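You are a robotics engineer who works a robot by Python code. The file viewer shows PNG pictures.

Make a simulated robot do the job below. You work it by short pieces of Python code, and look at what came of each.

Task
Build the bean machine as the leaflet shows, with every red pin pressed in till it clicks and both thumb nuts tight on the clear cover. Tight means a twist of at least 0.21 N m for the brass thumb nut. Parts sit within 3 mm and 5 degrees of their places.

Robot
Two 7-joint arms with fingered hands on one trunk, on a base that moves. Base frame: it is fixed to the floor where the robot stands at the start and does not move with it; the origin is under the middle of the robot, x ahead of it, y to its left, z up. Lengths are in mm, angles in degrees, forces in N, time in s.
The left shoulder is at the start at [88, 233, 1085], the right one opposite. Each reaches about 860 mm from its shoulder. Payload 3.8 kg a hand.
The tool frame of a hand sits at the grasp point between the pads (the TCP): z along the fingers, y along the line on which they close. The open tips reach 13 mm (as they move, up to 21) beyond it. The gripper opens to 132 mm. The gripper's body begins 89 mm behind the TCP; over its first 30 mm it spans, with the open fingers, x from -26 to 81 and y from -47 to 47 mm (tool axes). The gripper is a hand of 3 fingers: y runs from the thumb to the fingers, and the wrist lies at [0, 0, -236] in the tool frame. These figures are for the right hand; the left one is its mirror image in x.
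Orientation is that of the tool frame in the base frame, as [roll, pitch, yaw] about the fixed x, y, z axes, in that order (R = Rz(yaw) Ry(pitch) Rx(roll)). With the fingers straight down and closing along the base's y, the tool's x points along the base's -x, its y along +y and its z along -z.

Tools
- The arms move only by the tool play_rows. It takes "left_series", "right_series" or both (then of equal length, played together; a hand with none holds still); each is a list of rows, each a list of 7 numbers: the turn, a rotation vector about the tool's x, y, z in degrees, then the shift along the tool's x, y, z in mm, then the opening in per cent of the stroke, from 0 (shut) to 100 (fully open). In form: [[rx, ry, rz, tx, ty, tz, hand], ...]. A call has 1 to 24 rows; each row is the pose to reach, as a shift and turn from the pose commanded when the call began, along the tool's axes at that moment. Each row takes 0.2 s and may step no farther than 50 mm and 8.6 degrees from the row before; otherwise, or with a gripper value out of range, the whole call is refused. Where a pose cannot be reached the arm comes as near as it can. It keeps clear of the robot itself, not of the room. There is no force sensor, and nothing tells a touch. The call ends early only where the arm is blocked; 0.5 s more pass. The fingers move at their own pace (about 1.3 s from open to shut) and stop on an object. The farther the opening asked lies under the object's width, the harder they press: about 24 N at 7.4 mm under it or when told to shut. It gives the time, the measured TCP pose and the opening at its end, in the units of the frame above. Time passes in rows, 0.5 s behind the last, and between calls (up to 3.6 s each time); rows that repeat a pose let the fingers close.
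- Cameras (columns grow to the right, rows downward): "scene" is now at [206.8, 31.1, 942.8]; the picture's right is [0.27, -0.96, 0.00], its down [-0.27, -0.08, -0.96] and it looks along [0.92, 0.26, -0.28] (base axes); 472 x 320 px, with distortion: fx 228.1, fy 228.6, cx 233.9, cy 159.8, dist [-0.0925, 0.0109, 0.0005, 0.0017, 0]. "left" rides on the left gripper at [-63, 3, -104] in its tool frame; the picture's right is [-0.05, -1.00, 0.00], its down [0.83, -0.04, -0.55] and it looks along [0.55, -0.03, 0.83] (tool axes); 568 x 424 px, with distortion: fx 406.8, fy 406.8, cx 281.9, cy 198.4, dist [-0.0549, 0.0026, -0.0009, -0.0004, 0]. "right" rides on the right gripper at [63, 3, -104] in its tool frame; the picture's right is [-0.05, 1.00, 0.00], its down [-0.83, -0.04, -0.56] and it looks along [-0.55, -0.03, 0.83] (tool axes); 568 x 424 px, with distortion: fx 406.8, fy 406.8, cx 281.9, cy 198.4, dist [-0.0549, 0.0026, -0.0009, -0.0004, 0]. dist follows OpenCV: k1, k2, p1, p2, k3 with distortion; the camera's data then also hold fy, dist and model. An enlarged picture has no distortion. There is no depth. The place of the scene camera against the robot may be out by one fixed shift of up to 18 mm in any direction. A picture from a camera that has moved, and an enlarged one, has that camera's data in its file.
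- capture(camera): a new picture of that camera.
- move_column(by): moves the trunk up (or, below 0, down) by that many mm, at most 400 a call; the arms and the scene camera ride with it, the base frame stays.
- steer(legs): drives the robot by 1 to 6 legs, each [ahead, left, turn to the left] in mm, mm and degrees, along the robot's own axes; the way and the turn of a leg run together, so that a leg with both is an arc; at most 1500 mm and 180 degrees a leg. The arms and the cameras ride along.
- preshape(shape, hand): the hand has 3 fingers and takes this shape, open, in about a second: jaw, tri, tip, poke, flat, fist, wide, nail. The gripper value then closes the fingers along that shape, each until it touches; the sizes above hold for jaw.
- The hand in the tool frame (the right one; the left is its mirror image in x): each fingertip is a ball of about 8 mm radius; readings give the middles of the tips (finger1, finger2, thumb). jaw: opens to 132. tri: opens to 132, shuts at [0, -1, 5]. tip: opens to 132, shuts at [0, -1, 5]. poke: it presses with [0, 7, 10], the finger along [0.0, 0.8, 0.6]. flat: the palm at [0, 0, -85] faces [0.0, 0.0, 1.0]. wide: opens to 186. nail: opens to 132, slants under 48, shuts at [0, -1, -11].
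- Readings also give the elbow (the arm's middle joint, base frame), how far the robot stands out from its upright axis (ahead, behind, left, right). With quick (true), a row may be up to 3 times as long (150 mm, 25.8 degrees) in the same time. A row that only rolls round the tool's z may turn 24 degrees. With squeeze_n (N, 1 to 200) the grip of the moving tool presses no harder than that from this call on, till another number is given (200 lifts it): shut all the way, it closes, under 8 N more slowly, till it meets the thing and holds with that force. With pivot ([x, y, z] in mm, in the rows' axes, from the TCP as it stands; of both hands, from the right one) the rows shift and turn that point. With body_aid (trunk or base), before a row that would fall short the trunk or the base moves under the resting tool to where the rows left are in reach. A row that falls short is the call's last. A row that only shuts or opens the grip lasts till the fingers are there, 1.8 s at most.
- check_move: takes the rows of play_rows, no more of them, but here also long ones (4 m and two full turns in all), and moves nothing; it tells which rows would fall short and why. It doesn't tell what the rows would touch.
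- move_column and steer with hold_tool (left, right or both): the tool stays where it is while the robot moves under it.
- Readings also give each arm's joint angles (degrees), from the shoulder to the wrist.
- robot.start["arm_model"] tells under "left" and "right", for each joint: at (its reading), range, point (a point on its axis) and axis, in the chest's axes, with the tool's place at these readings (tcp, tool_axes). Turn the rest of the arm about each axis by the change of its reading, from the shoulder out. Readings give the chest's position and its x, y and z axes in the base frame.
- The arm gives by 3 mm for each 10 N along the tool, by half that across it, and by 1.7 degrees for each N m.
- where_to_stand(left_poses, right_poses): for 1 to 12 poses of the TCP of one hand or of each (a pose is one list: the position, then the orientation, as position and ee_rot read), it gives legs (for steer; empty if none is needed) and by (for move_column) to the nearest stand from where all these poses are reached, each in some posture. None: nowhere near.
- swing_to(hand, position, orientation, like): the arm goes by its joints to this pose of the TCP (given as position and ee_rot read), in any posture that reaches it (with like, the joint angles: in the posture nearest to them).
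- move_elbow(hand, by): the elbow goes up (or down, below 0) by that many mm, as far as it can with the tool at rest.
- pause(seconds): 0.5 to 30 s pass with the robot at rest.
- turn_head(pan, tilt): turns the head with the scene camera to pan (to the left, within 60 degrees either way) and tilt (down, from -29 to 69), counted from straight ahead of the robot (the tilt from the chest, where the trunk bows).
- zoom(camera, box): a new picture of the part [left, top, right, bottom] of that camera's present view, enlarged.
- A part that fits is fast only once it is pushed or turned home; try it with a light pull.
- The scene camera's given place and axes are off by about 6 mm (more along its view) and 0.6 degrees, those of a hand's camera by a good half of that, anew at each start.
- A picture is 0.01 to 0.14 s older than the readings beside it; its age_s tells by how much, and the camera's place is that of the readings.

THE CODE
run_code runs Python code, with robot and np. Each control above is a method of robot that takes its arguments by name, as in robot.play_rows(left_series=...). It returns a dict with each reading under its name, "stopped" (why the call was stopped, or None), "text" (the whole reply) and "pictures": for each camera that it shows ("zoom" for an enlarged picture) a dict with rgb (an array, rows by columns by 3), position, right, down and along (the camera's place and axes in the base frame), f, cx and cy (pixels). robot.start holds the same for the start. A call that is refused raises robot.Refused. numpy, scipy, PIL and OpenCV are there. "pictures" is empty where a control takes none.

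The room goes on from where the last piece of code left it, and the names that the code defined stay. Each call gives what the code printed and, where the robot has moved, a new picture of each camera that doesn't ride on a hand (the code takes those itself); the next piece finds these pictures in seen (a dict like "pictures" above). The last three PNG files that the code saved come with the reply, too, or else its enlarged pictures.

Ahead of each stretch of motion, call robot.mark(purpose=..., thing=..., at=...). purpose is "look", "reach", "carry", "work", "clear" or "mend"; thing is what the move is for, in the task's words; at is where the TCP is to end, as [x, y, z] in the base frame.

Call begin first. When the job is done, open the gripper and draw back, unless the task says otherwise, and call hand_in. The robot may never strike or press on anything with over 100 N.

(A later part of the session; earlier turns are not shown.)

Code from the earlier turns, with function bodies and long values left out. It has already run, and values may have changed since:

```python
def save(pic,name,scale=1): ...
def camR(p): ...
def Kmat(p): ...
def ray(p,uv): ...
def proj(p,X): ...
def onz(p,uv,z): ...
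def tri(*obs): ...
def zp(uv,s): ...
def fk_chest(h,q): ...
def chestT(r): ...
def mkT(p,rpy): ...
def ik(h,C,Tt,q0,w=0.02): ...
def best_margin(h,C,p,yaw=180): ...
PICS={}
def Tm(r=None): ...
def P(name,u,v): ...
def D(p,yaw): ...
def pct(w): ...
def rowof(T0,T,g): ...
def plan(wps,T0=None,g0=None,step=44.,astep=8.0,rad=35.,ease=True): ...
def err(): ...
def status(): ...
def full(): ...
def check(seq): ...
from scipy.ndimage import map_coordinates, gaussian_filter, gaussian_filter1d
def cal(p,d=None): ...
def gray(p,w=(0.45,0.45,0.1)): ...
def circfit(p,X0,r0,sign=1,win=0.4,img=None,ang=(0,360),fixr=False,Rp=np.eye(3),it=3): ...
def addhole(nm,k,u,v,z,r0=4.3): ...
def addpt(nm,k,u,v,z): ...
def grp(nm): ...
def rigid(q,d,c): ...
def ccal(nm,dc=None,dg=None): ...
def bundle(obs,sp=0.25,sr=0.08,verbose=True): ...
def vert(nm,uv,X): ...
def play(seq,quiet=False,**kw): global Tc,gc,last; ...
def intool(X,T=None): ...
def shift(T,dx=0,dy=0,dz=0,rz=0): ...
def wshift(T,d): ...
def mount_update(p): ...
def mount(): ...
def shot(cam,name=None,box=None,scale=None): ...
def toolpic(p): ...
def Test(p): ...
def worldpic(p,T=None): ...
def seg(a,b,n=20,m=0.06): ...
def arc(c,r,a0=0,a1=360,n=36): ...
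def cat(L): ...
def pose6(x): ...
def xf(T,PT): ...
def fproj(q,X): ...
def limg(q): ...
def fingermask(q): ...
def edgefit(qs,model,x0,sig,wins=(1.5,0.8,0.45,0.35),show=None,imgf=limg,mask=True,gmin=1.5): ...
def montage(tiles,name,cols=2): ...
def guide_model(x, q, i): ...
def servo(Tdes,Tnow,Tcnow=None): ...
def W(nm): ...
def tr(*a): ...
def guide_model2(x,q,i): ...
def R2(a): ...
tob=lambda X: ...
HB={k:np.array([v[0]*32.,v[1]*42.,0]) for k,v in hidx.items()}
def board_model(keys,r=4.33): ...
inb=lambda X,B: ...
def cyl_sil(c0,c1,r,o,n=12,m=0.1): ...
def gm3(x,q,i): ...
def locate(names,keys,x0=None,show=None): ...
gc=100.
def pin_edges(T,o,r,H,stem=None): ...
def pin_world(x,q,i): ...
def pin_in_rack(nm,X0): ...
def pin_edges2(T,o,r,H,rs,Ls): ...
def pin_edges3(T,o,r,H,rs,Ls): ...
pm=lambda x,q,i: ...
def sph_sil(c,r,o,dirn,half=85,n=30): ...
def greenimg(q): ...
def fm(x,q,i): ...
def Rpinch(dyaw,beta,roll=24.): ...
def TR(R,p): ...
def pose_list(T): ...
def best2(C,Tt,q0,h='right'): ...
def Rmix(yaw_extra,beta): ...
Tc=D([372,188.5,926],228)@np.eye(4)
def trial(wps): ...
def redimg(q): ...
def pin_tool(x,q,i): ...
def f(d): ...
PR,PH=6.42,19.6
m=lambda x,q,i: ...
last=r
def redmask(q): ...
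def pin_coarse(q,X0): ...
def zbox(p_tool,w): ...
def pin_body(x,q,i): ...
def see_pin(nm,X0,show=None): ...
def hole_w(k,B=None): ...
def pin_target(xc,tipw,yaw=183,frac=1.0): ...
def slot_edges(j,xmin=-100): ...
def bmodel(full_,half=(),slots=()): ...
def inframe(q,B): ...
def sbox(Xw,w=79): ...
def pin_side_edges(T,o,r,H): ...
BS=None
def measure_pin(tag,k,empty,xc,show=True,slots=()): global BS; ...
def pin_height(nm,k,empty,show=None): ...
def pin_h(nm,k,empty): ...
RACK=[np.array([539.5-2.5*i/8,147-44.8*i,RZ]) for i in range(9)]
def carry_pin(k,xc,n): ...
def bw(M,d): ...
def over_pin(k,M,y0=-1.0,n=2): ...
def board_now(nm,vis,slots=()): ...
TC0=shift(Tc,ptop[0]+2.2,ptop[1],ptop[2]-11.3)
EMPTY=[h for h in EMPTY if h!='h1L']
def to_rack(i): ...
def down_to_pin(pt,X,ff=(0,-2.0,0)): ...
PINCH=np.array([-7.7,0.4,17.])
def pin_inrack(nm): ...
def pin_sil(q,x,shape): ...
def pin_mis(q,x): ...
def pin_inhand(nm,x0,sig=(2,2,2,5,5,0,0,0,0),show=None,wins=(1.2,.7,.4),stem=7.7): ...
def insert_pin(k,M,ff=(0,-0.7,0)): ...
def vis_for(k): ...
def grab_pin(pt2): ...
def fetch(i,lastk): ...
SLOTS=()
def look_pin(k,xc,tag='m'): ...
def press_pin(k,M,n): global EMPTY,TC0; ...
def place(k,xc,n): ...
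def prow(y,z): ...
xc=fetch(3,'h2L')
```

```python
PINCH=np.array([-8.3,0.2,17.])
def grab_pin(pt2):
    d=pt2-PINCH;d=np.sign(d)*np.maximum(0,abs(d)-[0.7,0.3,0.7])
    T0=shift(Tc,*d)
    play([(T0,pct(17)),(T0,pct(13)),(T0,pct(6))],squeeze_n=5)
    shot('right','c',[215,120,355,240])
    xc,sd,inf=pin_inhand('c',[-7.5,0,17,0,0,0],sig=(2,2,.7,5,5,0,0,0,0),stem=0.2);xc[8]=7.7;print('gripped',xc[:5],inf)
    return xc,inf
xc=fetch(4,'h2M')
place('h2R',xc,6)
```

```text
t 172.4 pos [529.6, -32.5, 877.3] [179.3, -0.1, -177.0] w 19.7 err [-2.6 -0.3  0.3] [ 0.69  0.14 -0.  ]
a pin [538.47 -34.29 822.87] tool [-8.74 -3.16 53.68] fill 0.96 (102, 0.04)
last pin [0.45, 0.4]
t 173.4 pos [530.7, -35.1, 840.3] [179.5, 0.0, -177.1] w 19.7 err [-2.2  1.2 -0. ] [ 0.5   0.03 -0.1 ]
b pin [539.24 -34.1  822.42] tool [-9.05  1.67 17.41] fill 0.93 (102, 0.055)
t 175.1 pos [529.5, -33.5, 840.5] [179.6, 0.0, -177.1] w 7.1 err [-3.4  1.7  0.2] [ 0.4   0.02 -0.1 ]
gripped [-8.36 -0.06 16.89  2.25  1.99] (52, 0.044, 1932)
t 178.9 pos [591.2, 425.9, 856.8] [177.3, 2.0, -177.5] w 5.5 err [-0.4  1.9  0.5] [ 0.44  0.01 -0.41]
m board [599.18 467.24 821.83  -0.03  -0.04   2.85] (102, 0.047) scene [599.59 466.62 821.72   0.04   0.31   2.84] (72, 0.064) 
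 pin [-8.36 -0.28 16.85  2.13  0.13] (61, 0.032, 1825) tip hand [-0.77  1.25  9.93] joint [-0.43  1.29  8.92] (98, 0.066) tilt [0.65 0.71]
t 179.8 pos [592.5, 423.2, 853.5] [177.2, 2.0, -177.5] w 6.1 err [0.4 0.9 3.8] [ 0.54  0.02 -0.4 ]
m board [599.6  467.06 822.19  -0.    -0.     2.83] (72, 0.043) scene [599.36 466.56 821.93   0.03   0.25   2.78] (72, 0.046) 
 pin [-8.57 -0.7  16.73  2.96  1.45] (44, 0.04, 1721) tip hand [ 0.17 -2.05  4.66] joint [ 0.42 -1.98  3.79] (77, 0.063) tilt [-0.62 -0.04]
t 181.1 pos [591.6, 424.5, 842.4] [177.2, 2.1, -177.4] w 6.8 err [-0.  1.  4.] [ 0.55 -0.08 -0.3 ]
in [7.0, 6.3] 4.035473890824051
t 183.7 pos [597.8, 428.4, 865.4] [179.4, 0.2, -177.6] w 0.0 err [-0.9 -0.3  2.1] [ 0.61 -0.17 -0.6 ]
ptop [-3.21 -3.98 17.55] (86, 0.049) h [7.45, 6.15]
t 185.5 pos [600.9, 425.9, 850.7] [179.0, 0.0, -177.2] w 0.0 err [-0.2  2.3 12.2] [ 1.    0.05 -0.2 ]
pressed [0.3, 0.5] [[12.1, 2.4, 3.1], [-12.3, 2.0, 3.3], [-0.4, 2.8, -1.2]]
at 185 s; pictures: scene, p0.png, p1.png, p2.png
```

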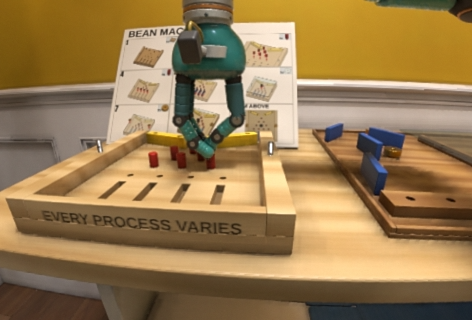

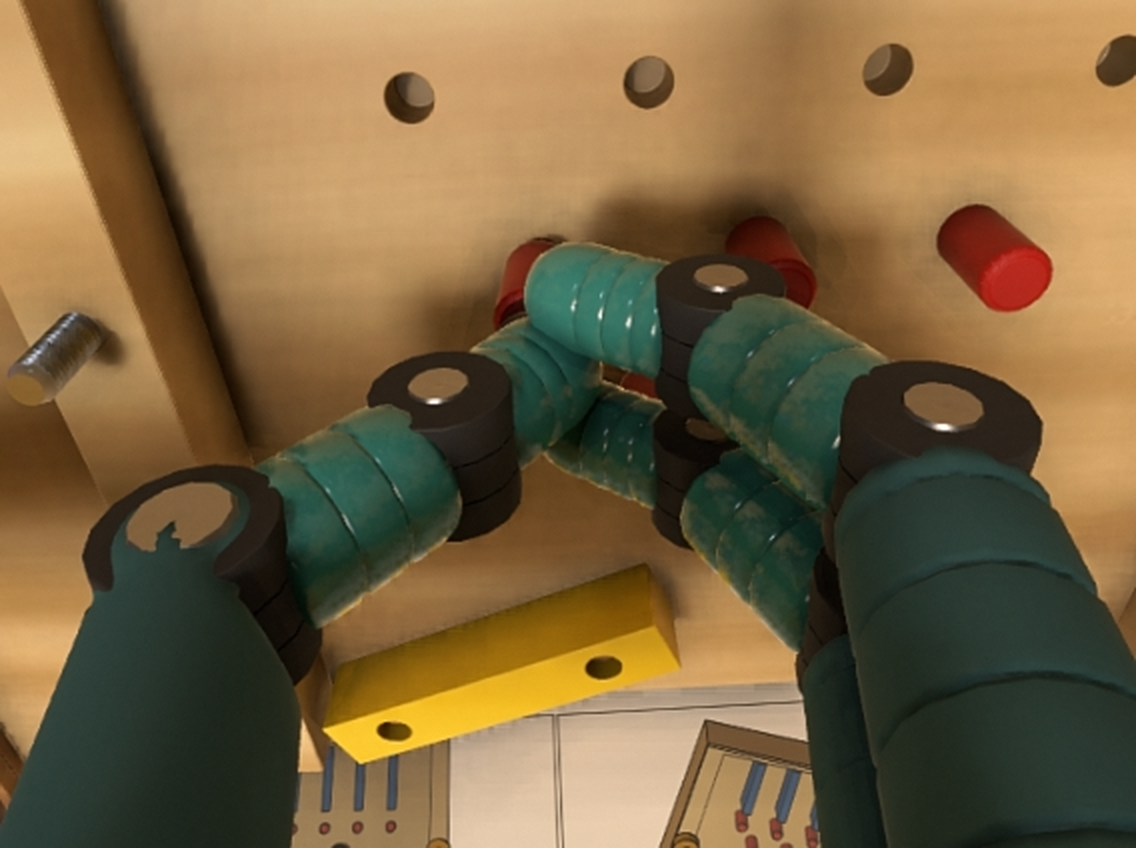

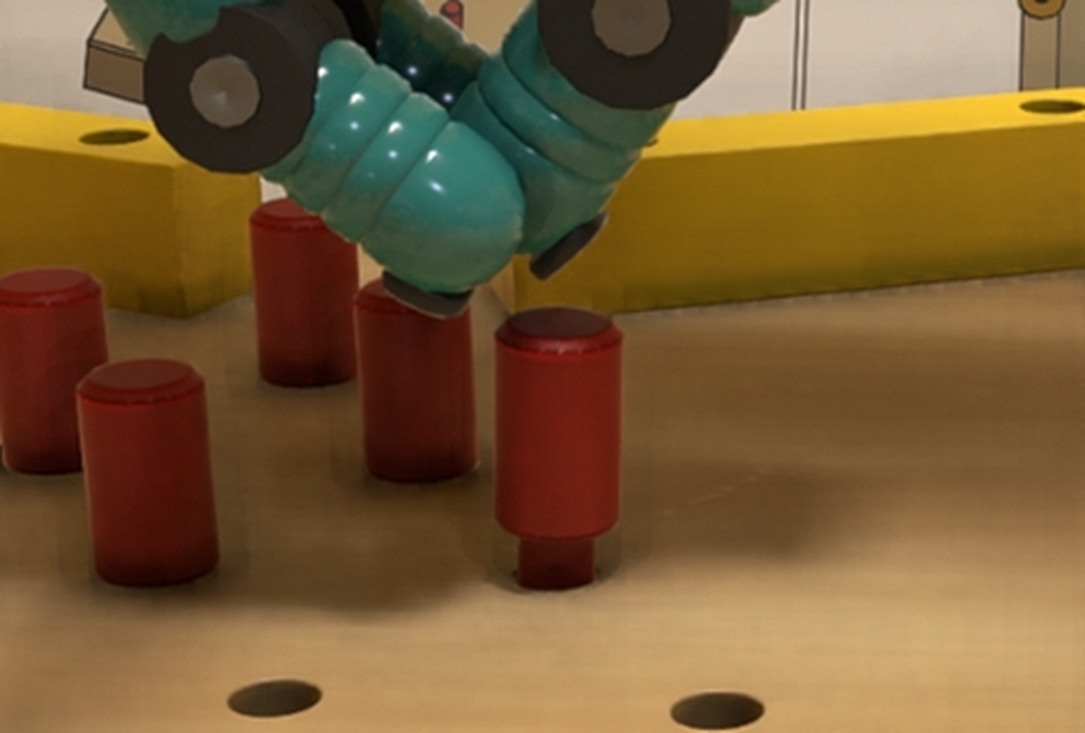

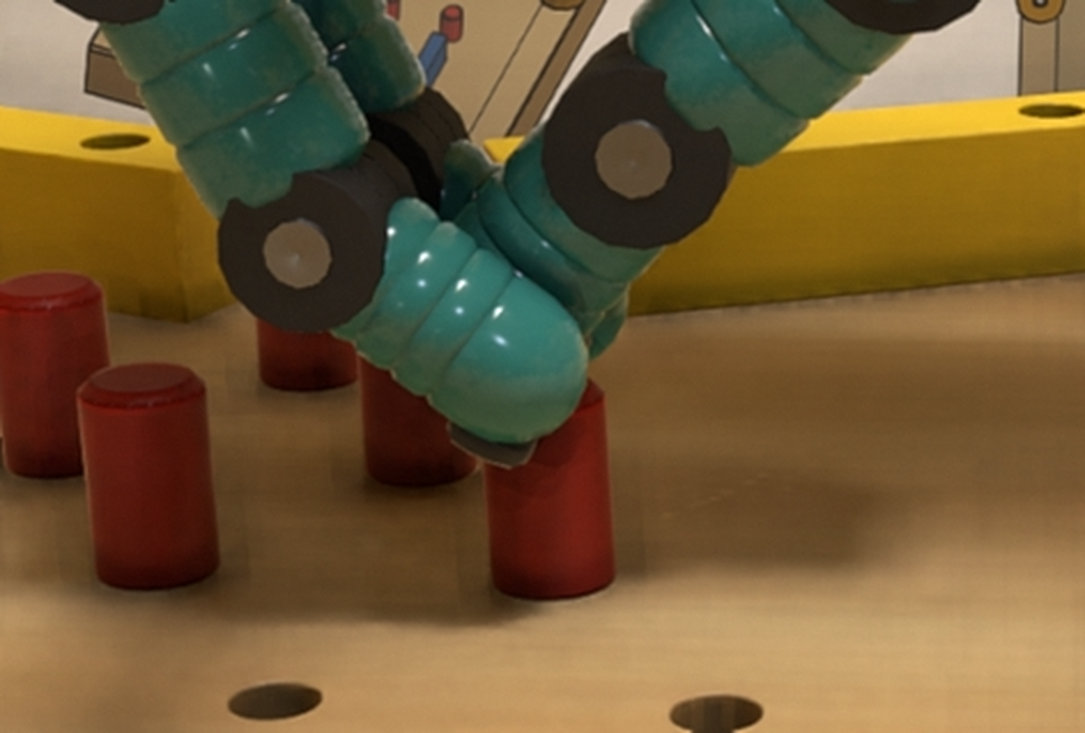

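```python
SLOTS=(0,1,2,3)
xc=fetch(5,'h2R')
M=carry_pin('h3L',xc,7)
```

```text
t 188.6 pos [529.1, -76.9, 873.1] [179.5, -0.2, -177.3] w 21.5 err [-2.8  0.1 -3.9] [ 0.49  0.22 -0.3 ]
a pin [538.16 -78.89 822.53] tool [-8.59 -2.82 51.33] fill 0.95 (102, 0.037)
last pin [0.5, 0.35]
t 189.7 pos [529.8, -80.1, 840.9] [179.6, -0.1, -177.3] w 21.5 err [-2.6  0.7 -1.8] [ 0.39  0.12 -0.3 ]
b pin [538.37 -79.63 822.08] tool [-8.6   0.3  18.89] fill 0.92 (102, 0.047)
t 191.3 pos [528.8, -80.6, 840.6] [179.6, -0.1, -177.3] w 10.4 err [-3.6  0.2 -0.9] [ 0.39  0.12 -0.3 ]
gripped [-8.7  -0.53 17.18 -2.02 -0.02] (75, 0.057, 1625)
t 195.8 pos [554.3, 529.9, 859.9] [-178.5, 0.0, -177.4] w 5.4 err [-0.2  0.9  3. ] [ 0.52  0.01 -0.4 ]
m board [598.53 466.92 821.76   0.04  -0.     2.77] (146, 0.087) scene [599.24 466.61 821.88   0.05   0.19   2.78] (94, 0.067) 
 pin [-8.38 -1.53 17.26 -0.76 -0.36] (61, 0.031, 1659) tip hand [-0.86  0.4  11.8 ] joint [-0.62  0.42 10.65] (98, 0.043) tilt [-1.27 -0.47]
at 196 s; pictures: scene, m2.png, fitb.png, fit.png
```

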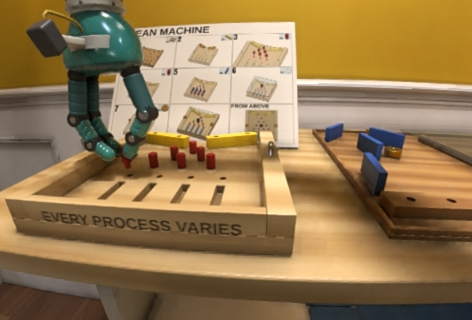

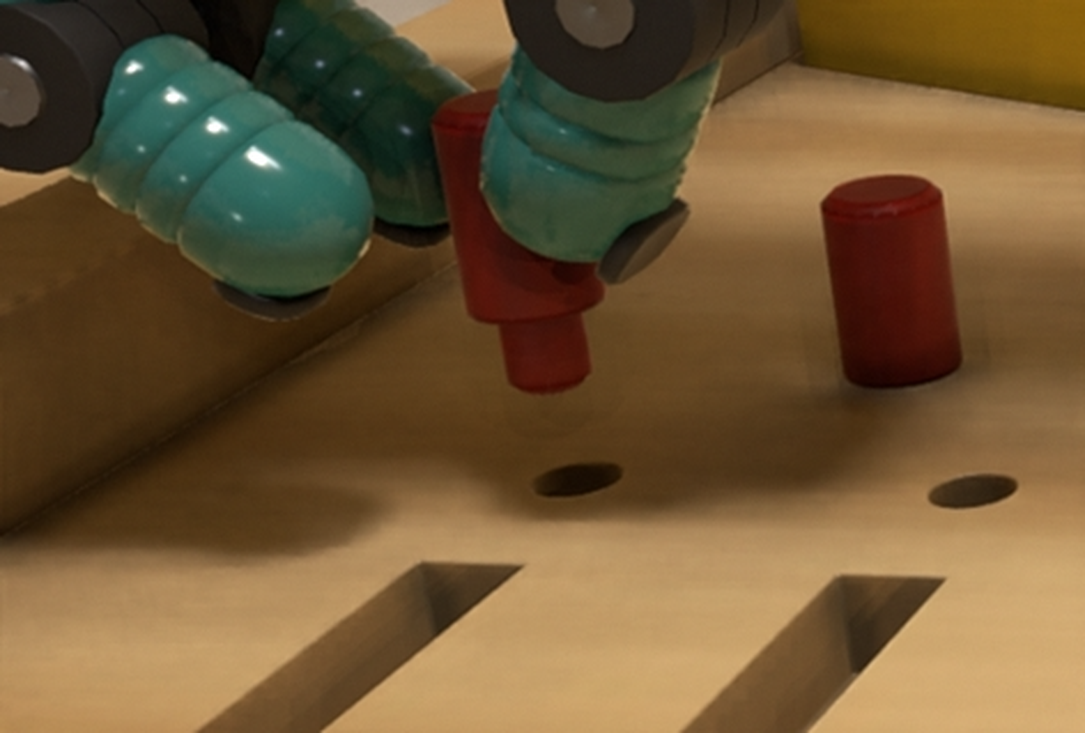

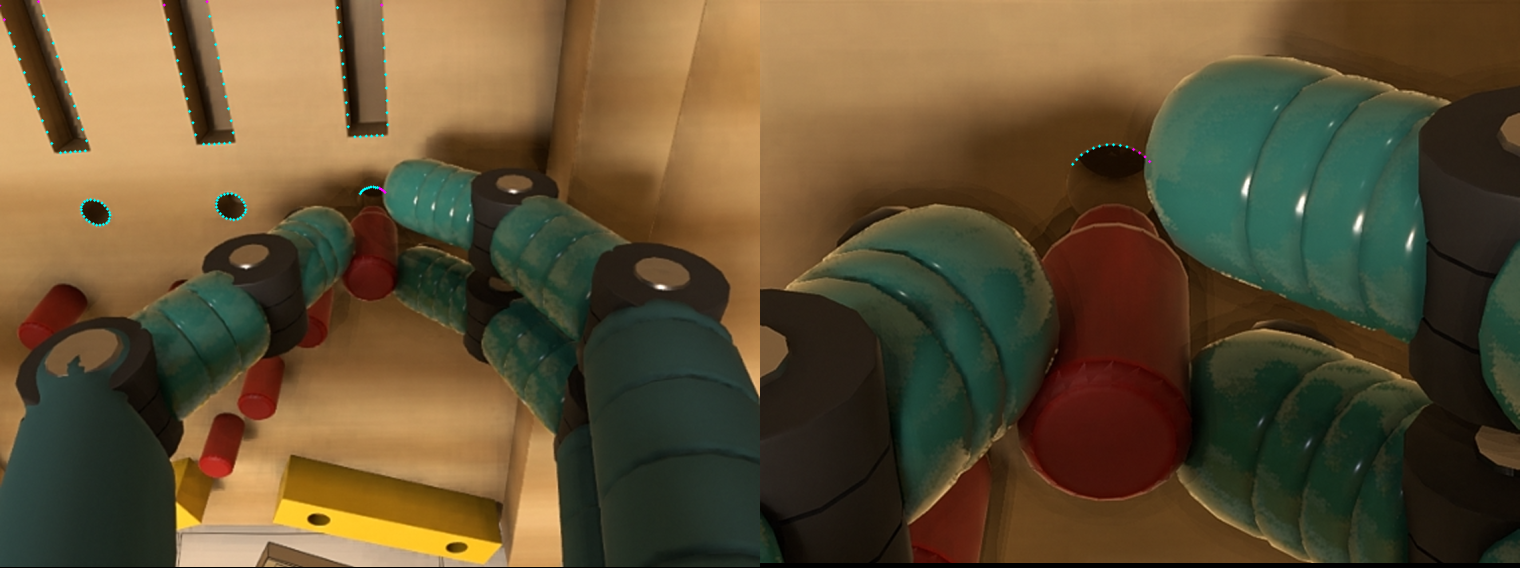

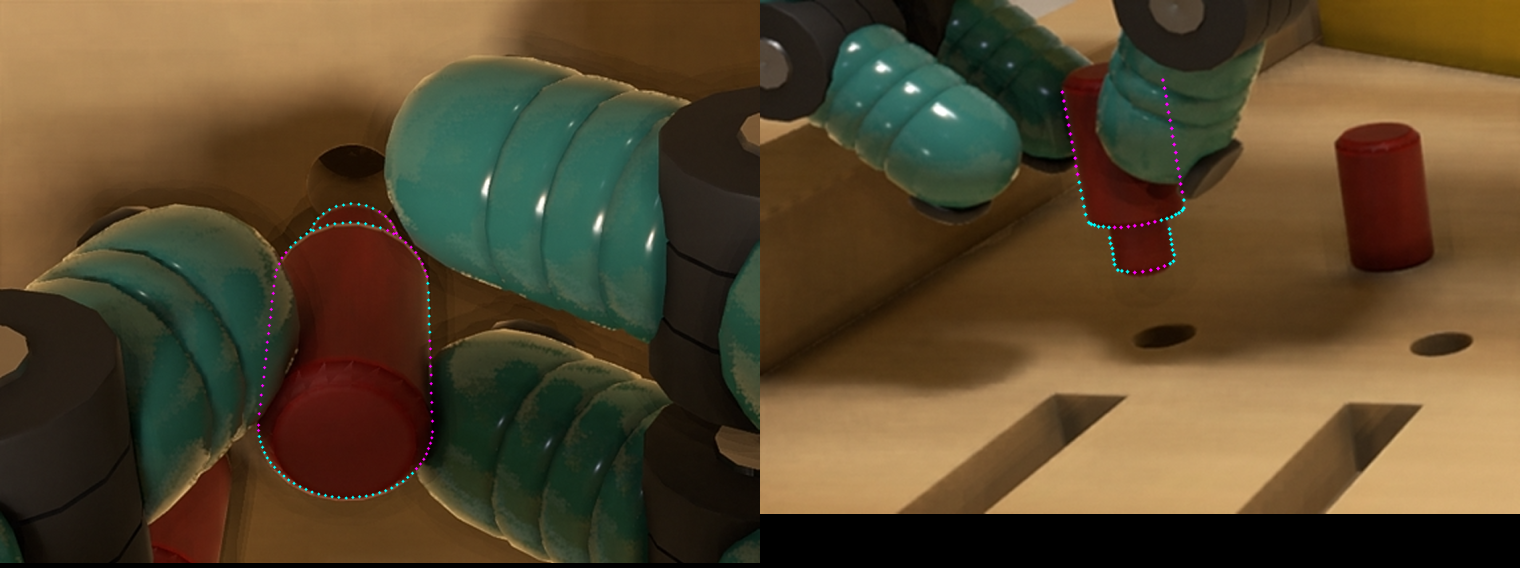

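```python
def pin_h(nm,k,empty):
    qs_=cal(PICS[nm])
    xs,sd,infs=edgefit([qs_],bmodel([h for h in empty if h!=k],(),(0,1,2,3)),BS,[1.5,1.5,1.5,.1,.1,.15],wins=(3,1.5,.8,.4),mask=False)
    q2=inframe(qs_,pose6(xs));im=q2['rgb'].astype(float)+3;red=im[...,0]/im[...,1]
    v=q2['position'][:2]-HB[k][:2];v/=np.linalg.norm(v);u=np.array([-v[1],v[0]])
    zs_=np.arange(-3,9,0.05);out=[]
    for lat in (-5.2,5.2):
        c=HB[k][:2]+u*lat+v*np.sqrt(PR**2-lat**2)
        uv=fproj(q2,np.c_[np.tile(c,(len(zs_),1)),zs_]);pr=gaussian_filter1d(map_coordinates(red,[uv[:,1],uv[:,0]],order=1),6,order=1)
        out.append(round(float(zs_[np.argmax(pr)]),2))
    return out
M,h=insert_pin('h3L',M,ff=(0,0,0))
assert 3.5<np.mean(h)<7.0
press_pin('h3L',M,7)
```

```text
t 196.5 pos [555.7, 529.0, 851.7] [-178.5, 0.1, -177.4] w 5.5 err [0.5 0.4 3.2] [ 0.53 -0.09 -0.4 ]
m board [598.75 466.34 821.84   0.01  -0.01   2.77] (139, 0.074) scene [599.22 466.55 822.02   0.05   0.13   2.78] (94, 0.066) 
 pin [-8.08 -1.67 17.4   1.41  2.4 ] (55, 0.041, 1859) tip hand [-0.28 -2.    3.03] joint [ 0.17 -2.17  2.1 ] (101, 0.082) tilt [-3.08 -3.06]
t 197.7 pos [555.9, 529.2, 842.6] [-178.5, 0.1, -177.4] w 6.8 err [ 1.  -0.8  3.7] [ 0.53 -0.09 -0.4 ]
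in [8.45, 7.0] 3.7003774125277005
Traceback (most recent call last):
  File "code109", line 13, in <module>
    assert 3.5<np.mean(h)<7.0
           ^^^^^^^^^^^^^^^^^^
AssertionError
at 198 s; pictures: scene, fitb.png, fit.png, n2.png
```

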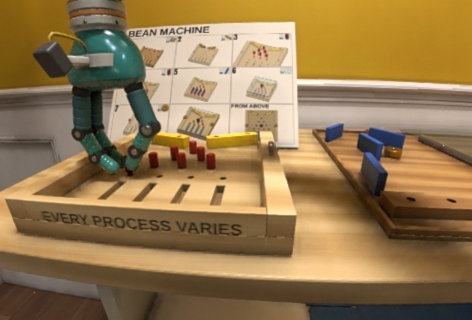

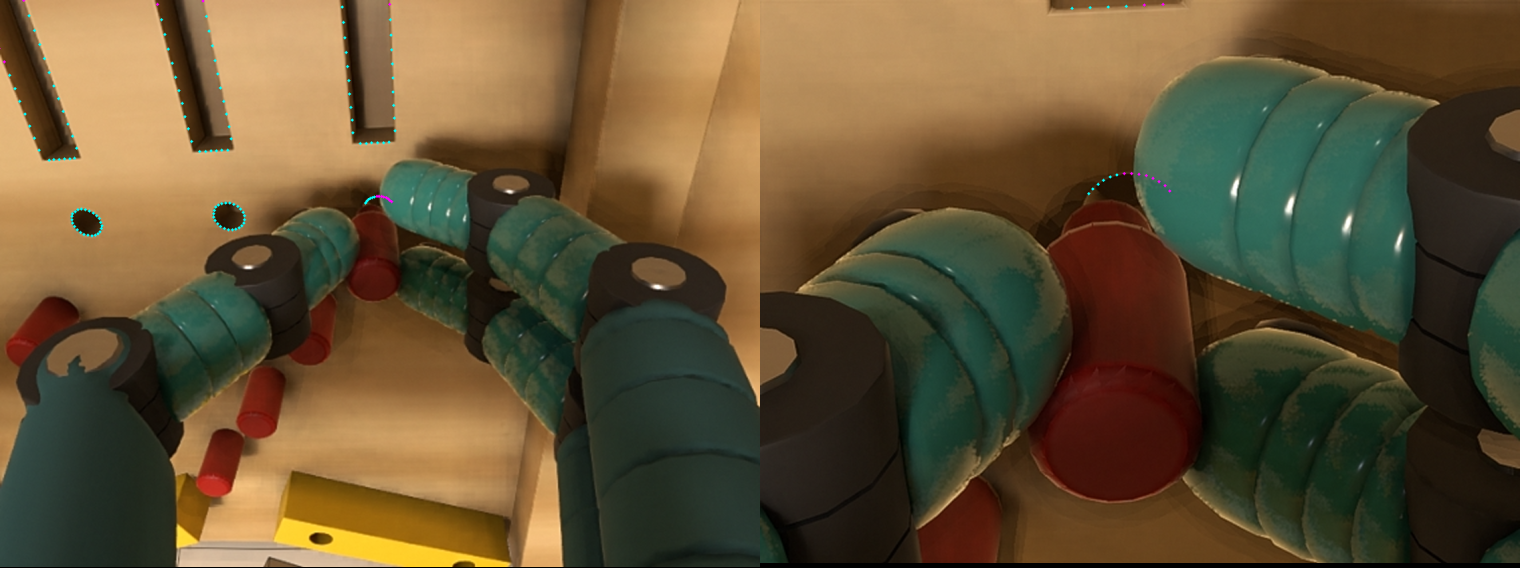

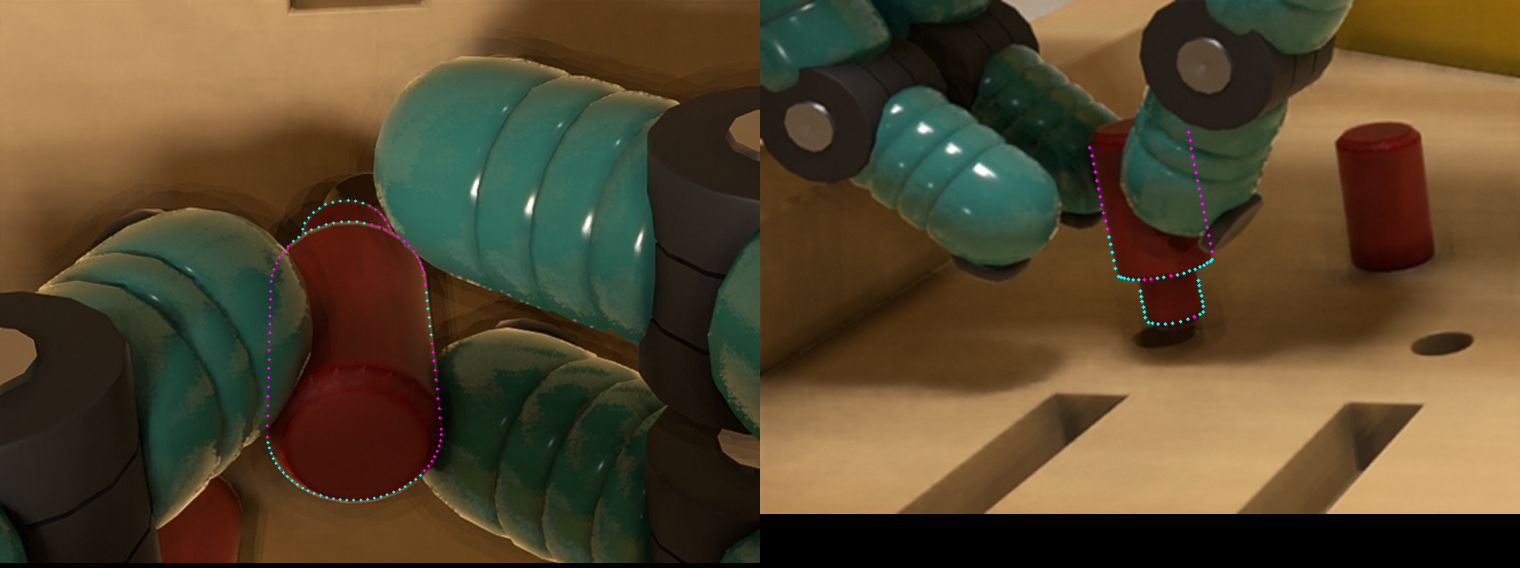

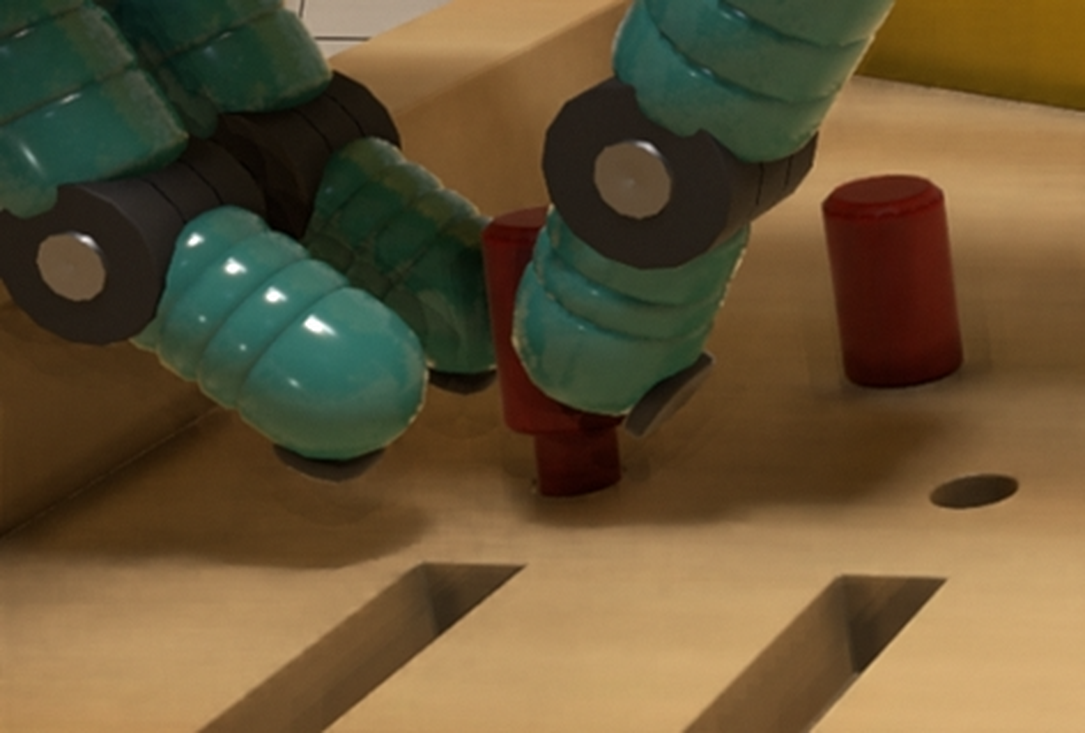

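```python
M2=look_pin('h3L',M['xc'],'n');print(last['right_fingertips'])
```

```text
n board [598.96 467.05 822.04   0.06  -0.04   2.74] (152, 0.095) scene [599.14 466.5  822.13   0.03   0.11   2.81] (91, 0.072) 
 pin [-9.59 -1.73 17.23 -0.03 -2.42] (45, 0.059, 3360) tip hand [ 1.99 -0.49 -5.25] joint [ 2.14 -0.45 -6.38] (85, 0.08) tilt [-6.27 -0.82]
[[11.3, 10.0, 5.4], [-11.6, 10.4, 5.4], [0.2, -12.6, 3.7]]
at 198 s; pictures: n2.png, fitb.png, fit.png
```

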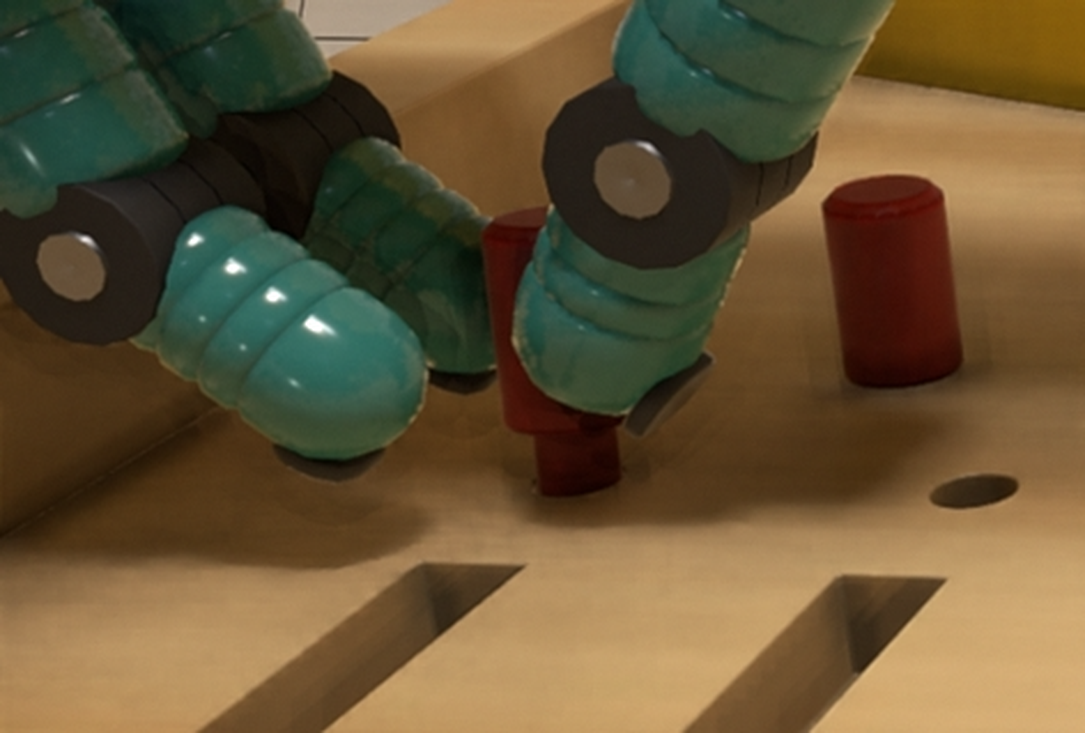

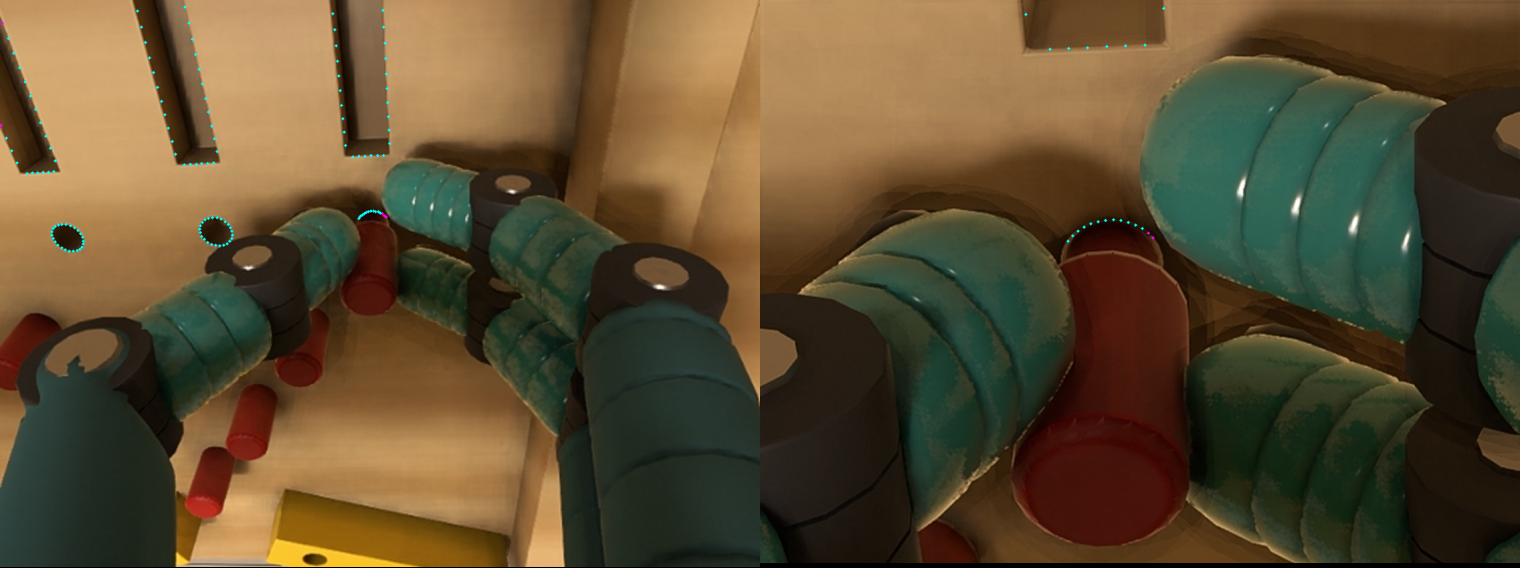

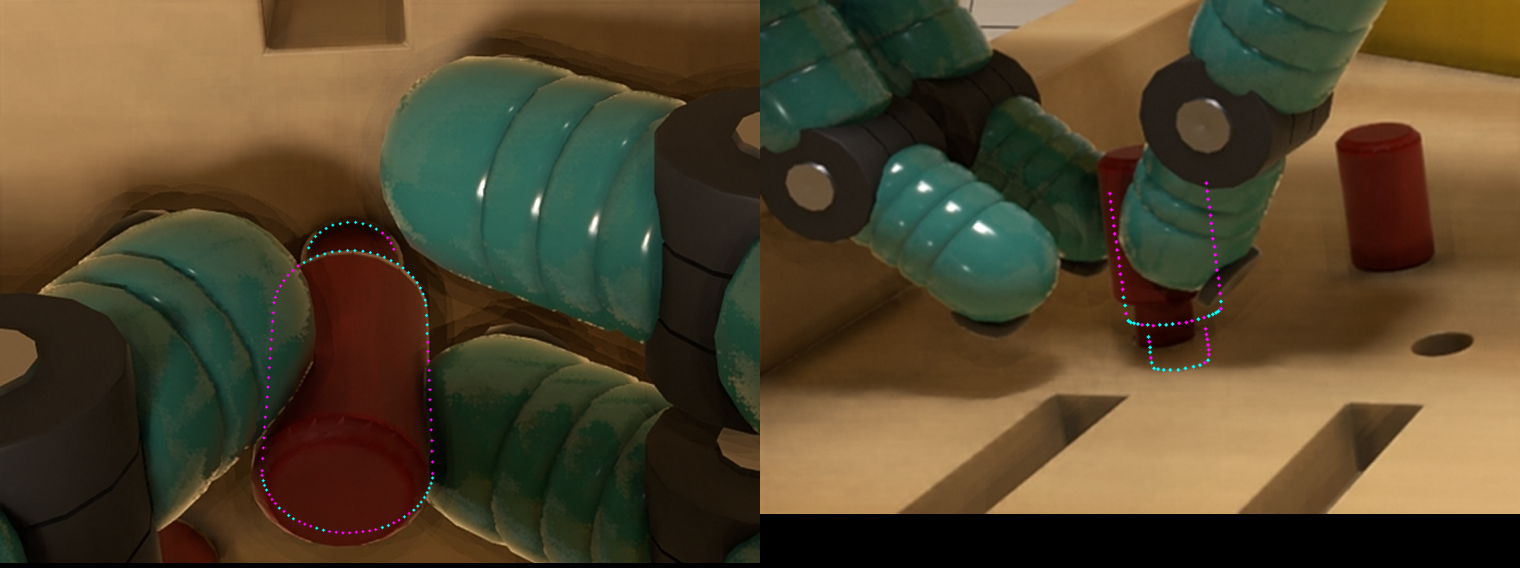

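```python
M2=measure_pin('n','h3L',EMPTY,np.array([-8.5,-1.7,13.3,0,0,0,PR,PH,7.7]),slots=SLOTS)
```

```text
n board [598.96 467.05 822.04   0.06  -0.04   2.74] (152, 0.095) scene [599.07 466.47 822.18   0.01   0.09   2.81] (91, 0.066) 
 pin [-8.33 -1.67 13.32 -1.91  5.45] (78, 0.042, 1272) tip hand [-0.5  -0.03 -1.32] joint [-0.36 -0.08 -1.64] (109, 0.066) tilt [-5.65  0.32]
at 198 s; pictures: fitb.png, fit.png
```

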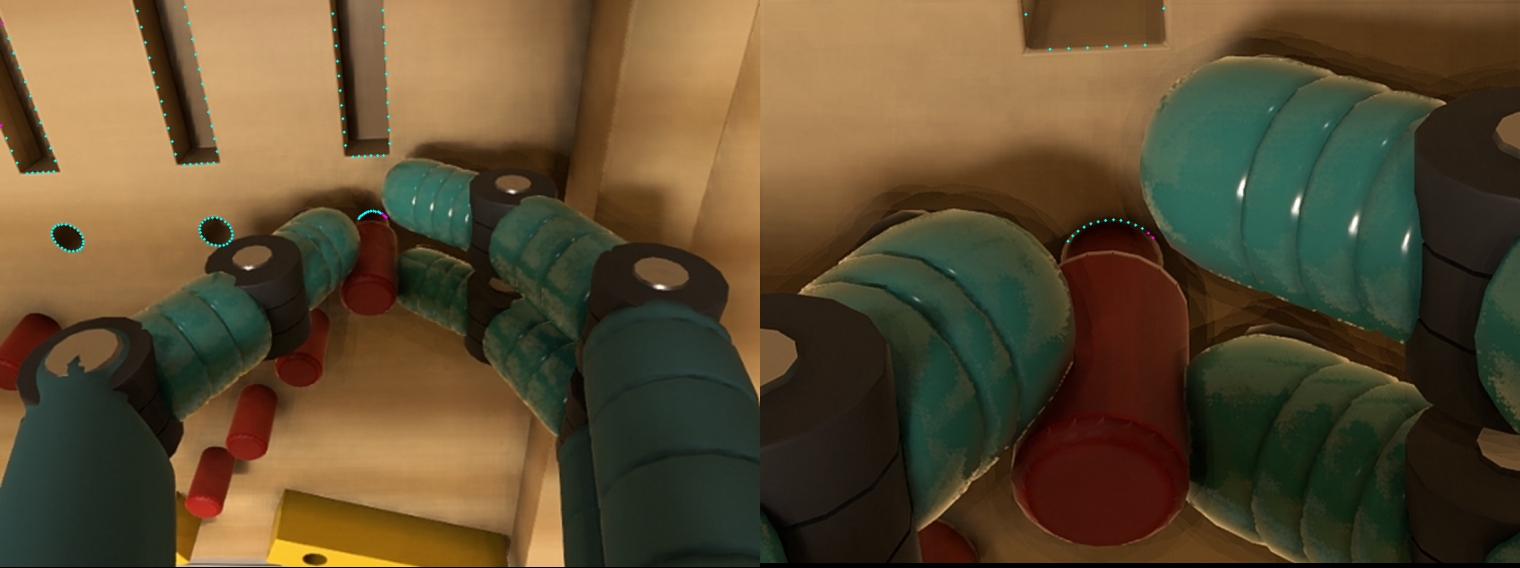

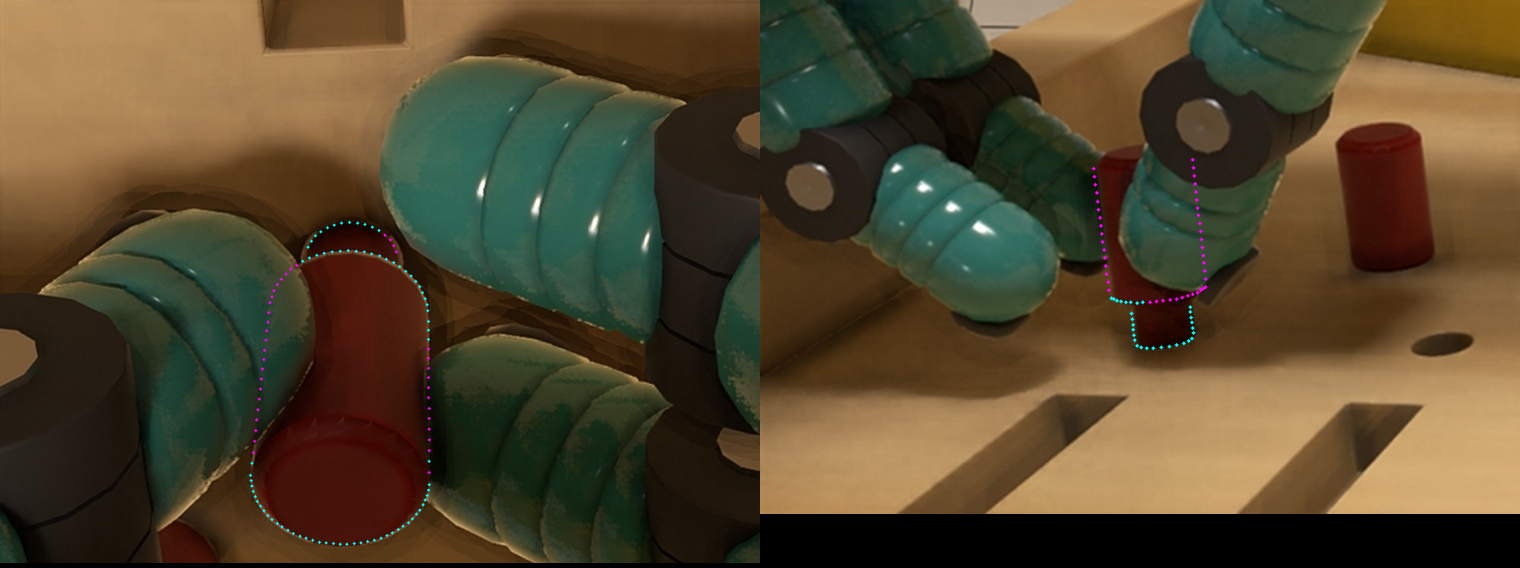

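```python
T1=wshift(Tc,[-1.5,0,0])
play([(T1,pct(2.5)),(T1,pct(2.5))],squeeze_n=6)
play([(wshift(T1,[-0.3,0,-2]),gc),(wshift(T1,[-0.3,-0.2,-4]),gc)])
M2=look_pin('h3L',M2['xc'],'n');print(last['right_fingertips'],pin_h('n2','h3L',EMPTY))
```

```text
t 198.2 pos [553.0, 531.9, 843.1] [-178.5, 0.1, -177.4] w 6.6 err [-0.4  1.9  4.2] [ 0.53 -0.09 -0.4 ]
t 199.1 pos [552.0, 529.7, 840.0] [-178.6, 0.0, -177.4] w 6.7 err [-1.1 -0.1  5.1] [ 0.62  0.01 -0.4 ]
n board [598.97 466.04 822.26   0.    -0.     2.8 ] (140, 0.076) scene [599.11 466.44 822.08   0.02   0.08   2.68] (96, 0.069) 
 pin [-11.01  -2.32  13.45   3.63  -2.48] (52, 0.039, 2080) tip hand [ 0.09 -0.13 -4.15] joint [ 0.22 -0.14 -4.26] (67, 0.035) tilt [ 2.59 -5.04]
[[12.2, 7.6, 3.5], [-11.7, 11.4, 6.6], [0.5, -11.1, 2.8]] [4.65, -2.15]
at 199 s; pictures: scene, n2.png, fitb.png, fit.png
```

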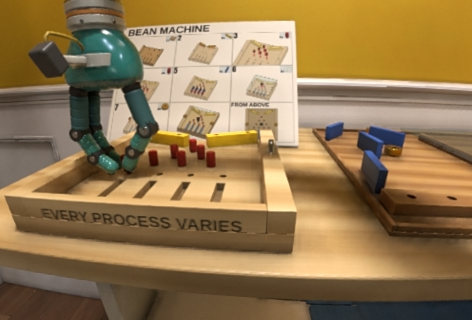

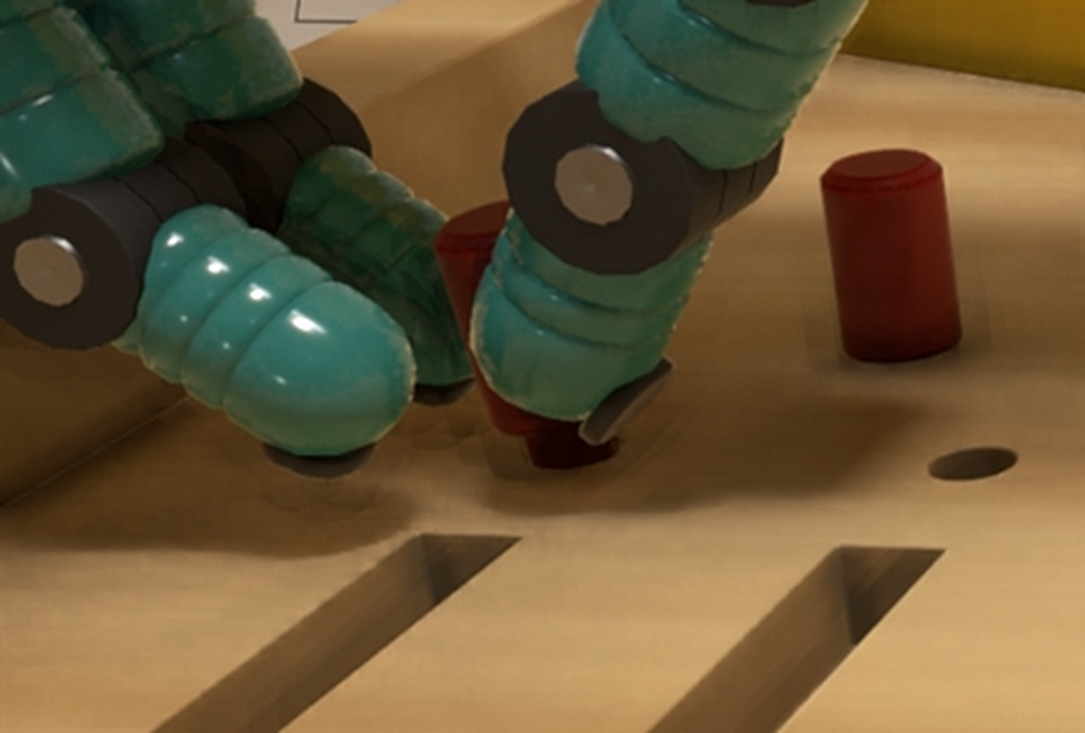

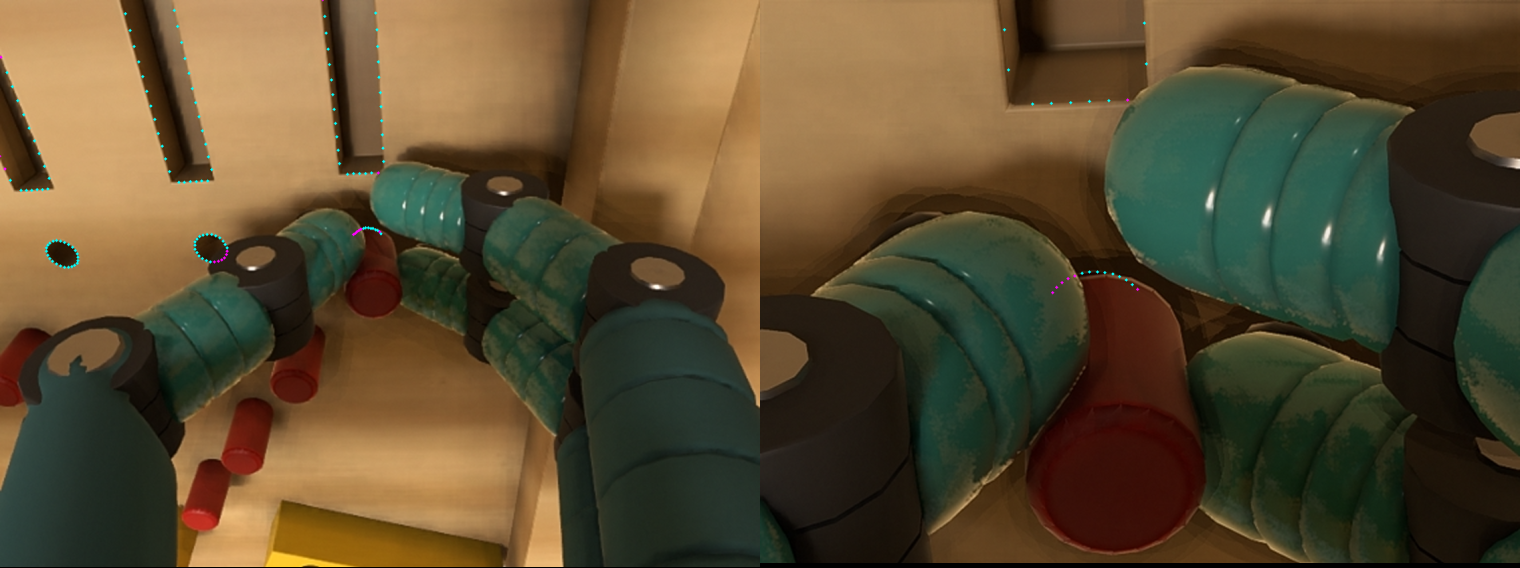

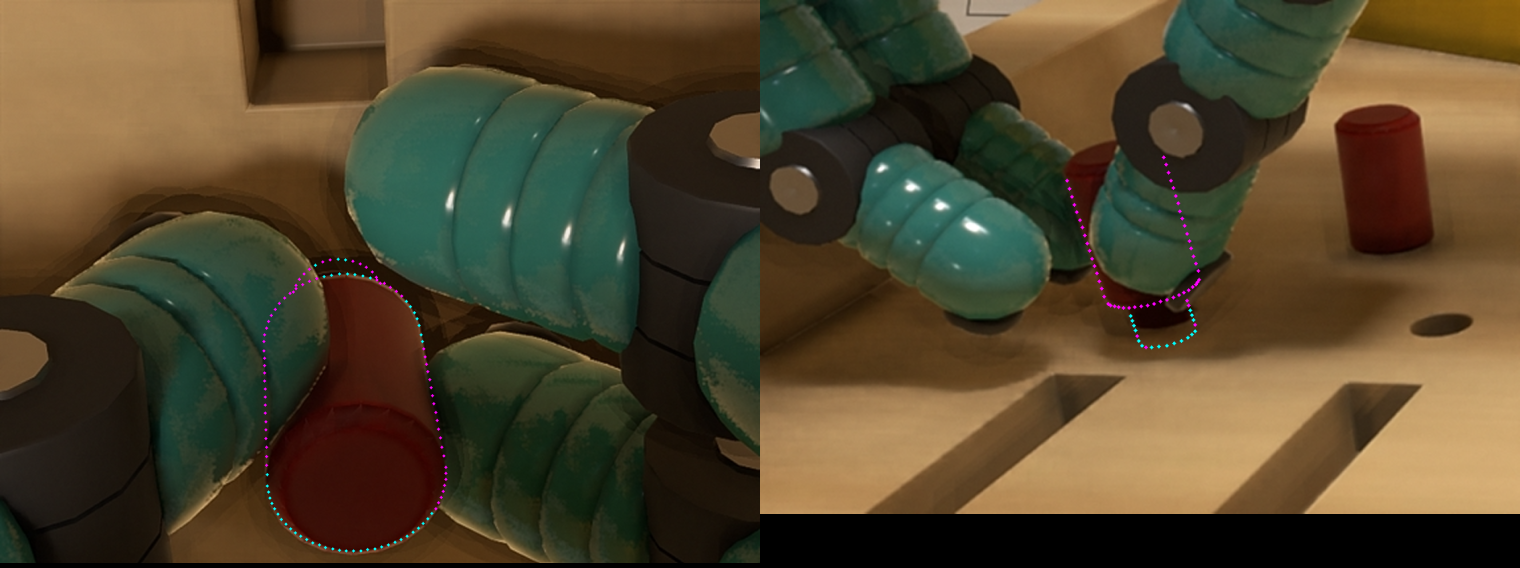

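```python
press_pin('h3L',M,7)
```

```text
t 201.6 pos [561.3, 531.5, 866.3] [179.5, -0.3, -177.4] w 0.0 err [ 0.5 -0.8  3.5] [ 0.48  0.32 -0.4 ]
ptop [-2.02 -3.55 17.44] (113, 0.071) h [4.85, 6.45]
t 203.3 pos [563.5, 529.5, 851.8] [179.3, 0.0, -177.4] w 0.0 err [ 1.5  2.  13.6] [ 0.7   0.03 -0.4 ]
pressed [0.4, 0.85] [[11.4, 2.6, 2.5], [-12.6, 0.9, 3.4], [0.3, 1.2, -0.8]]
at 203 s; pictures: scene, p0.png, p1.png, p2.png
```

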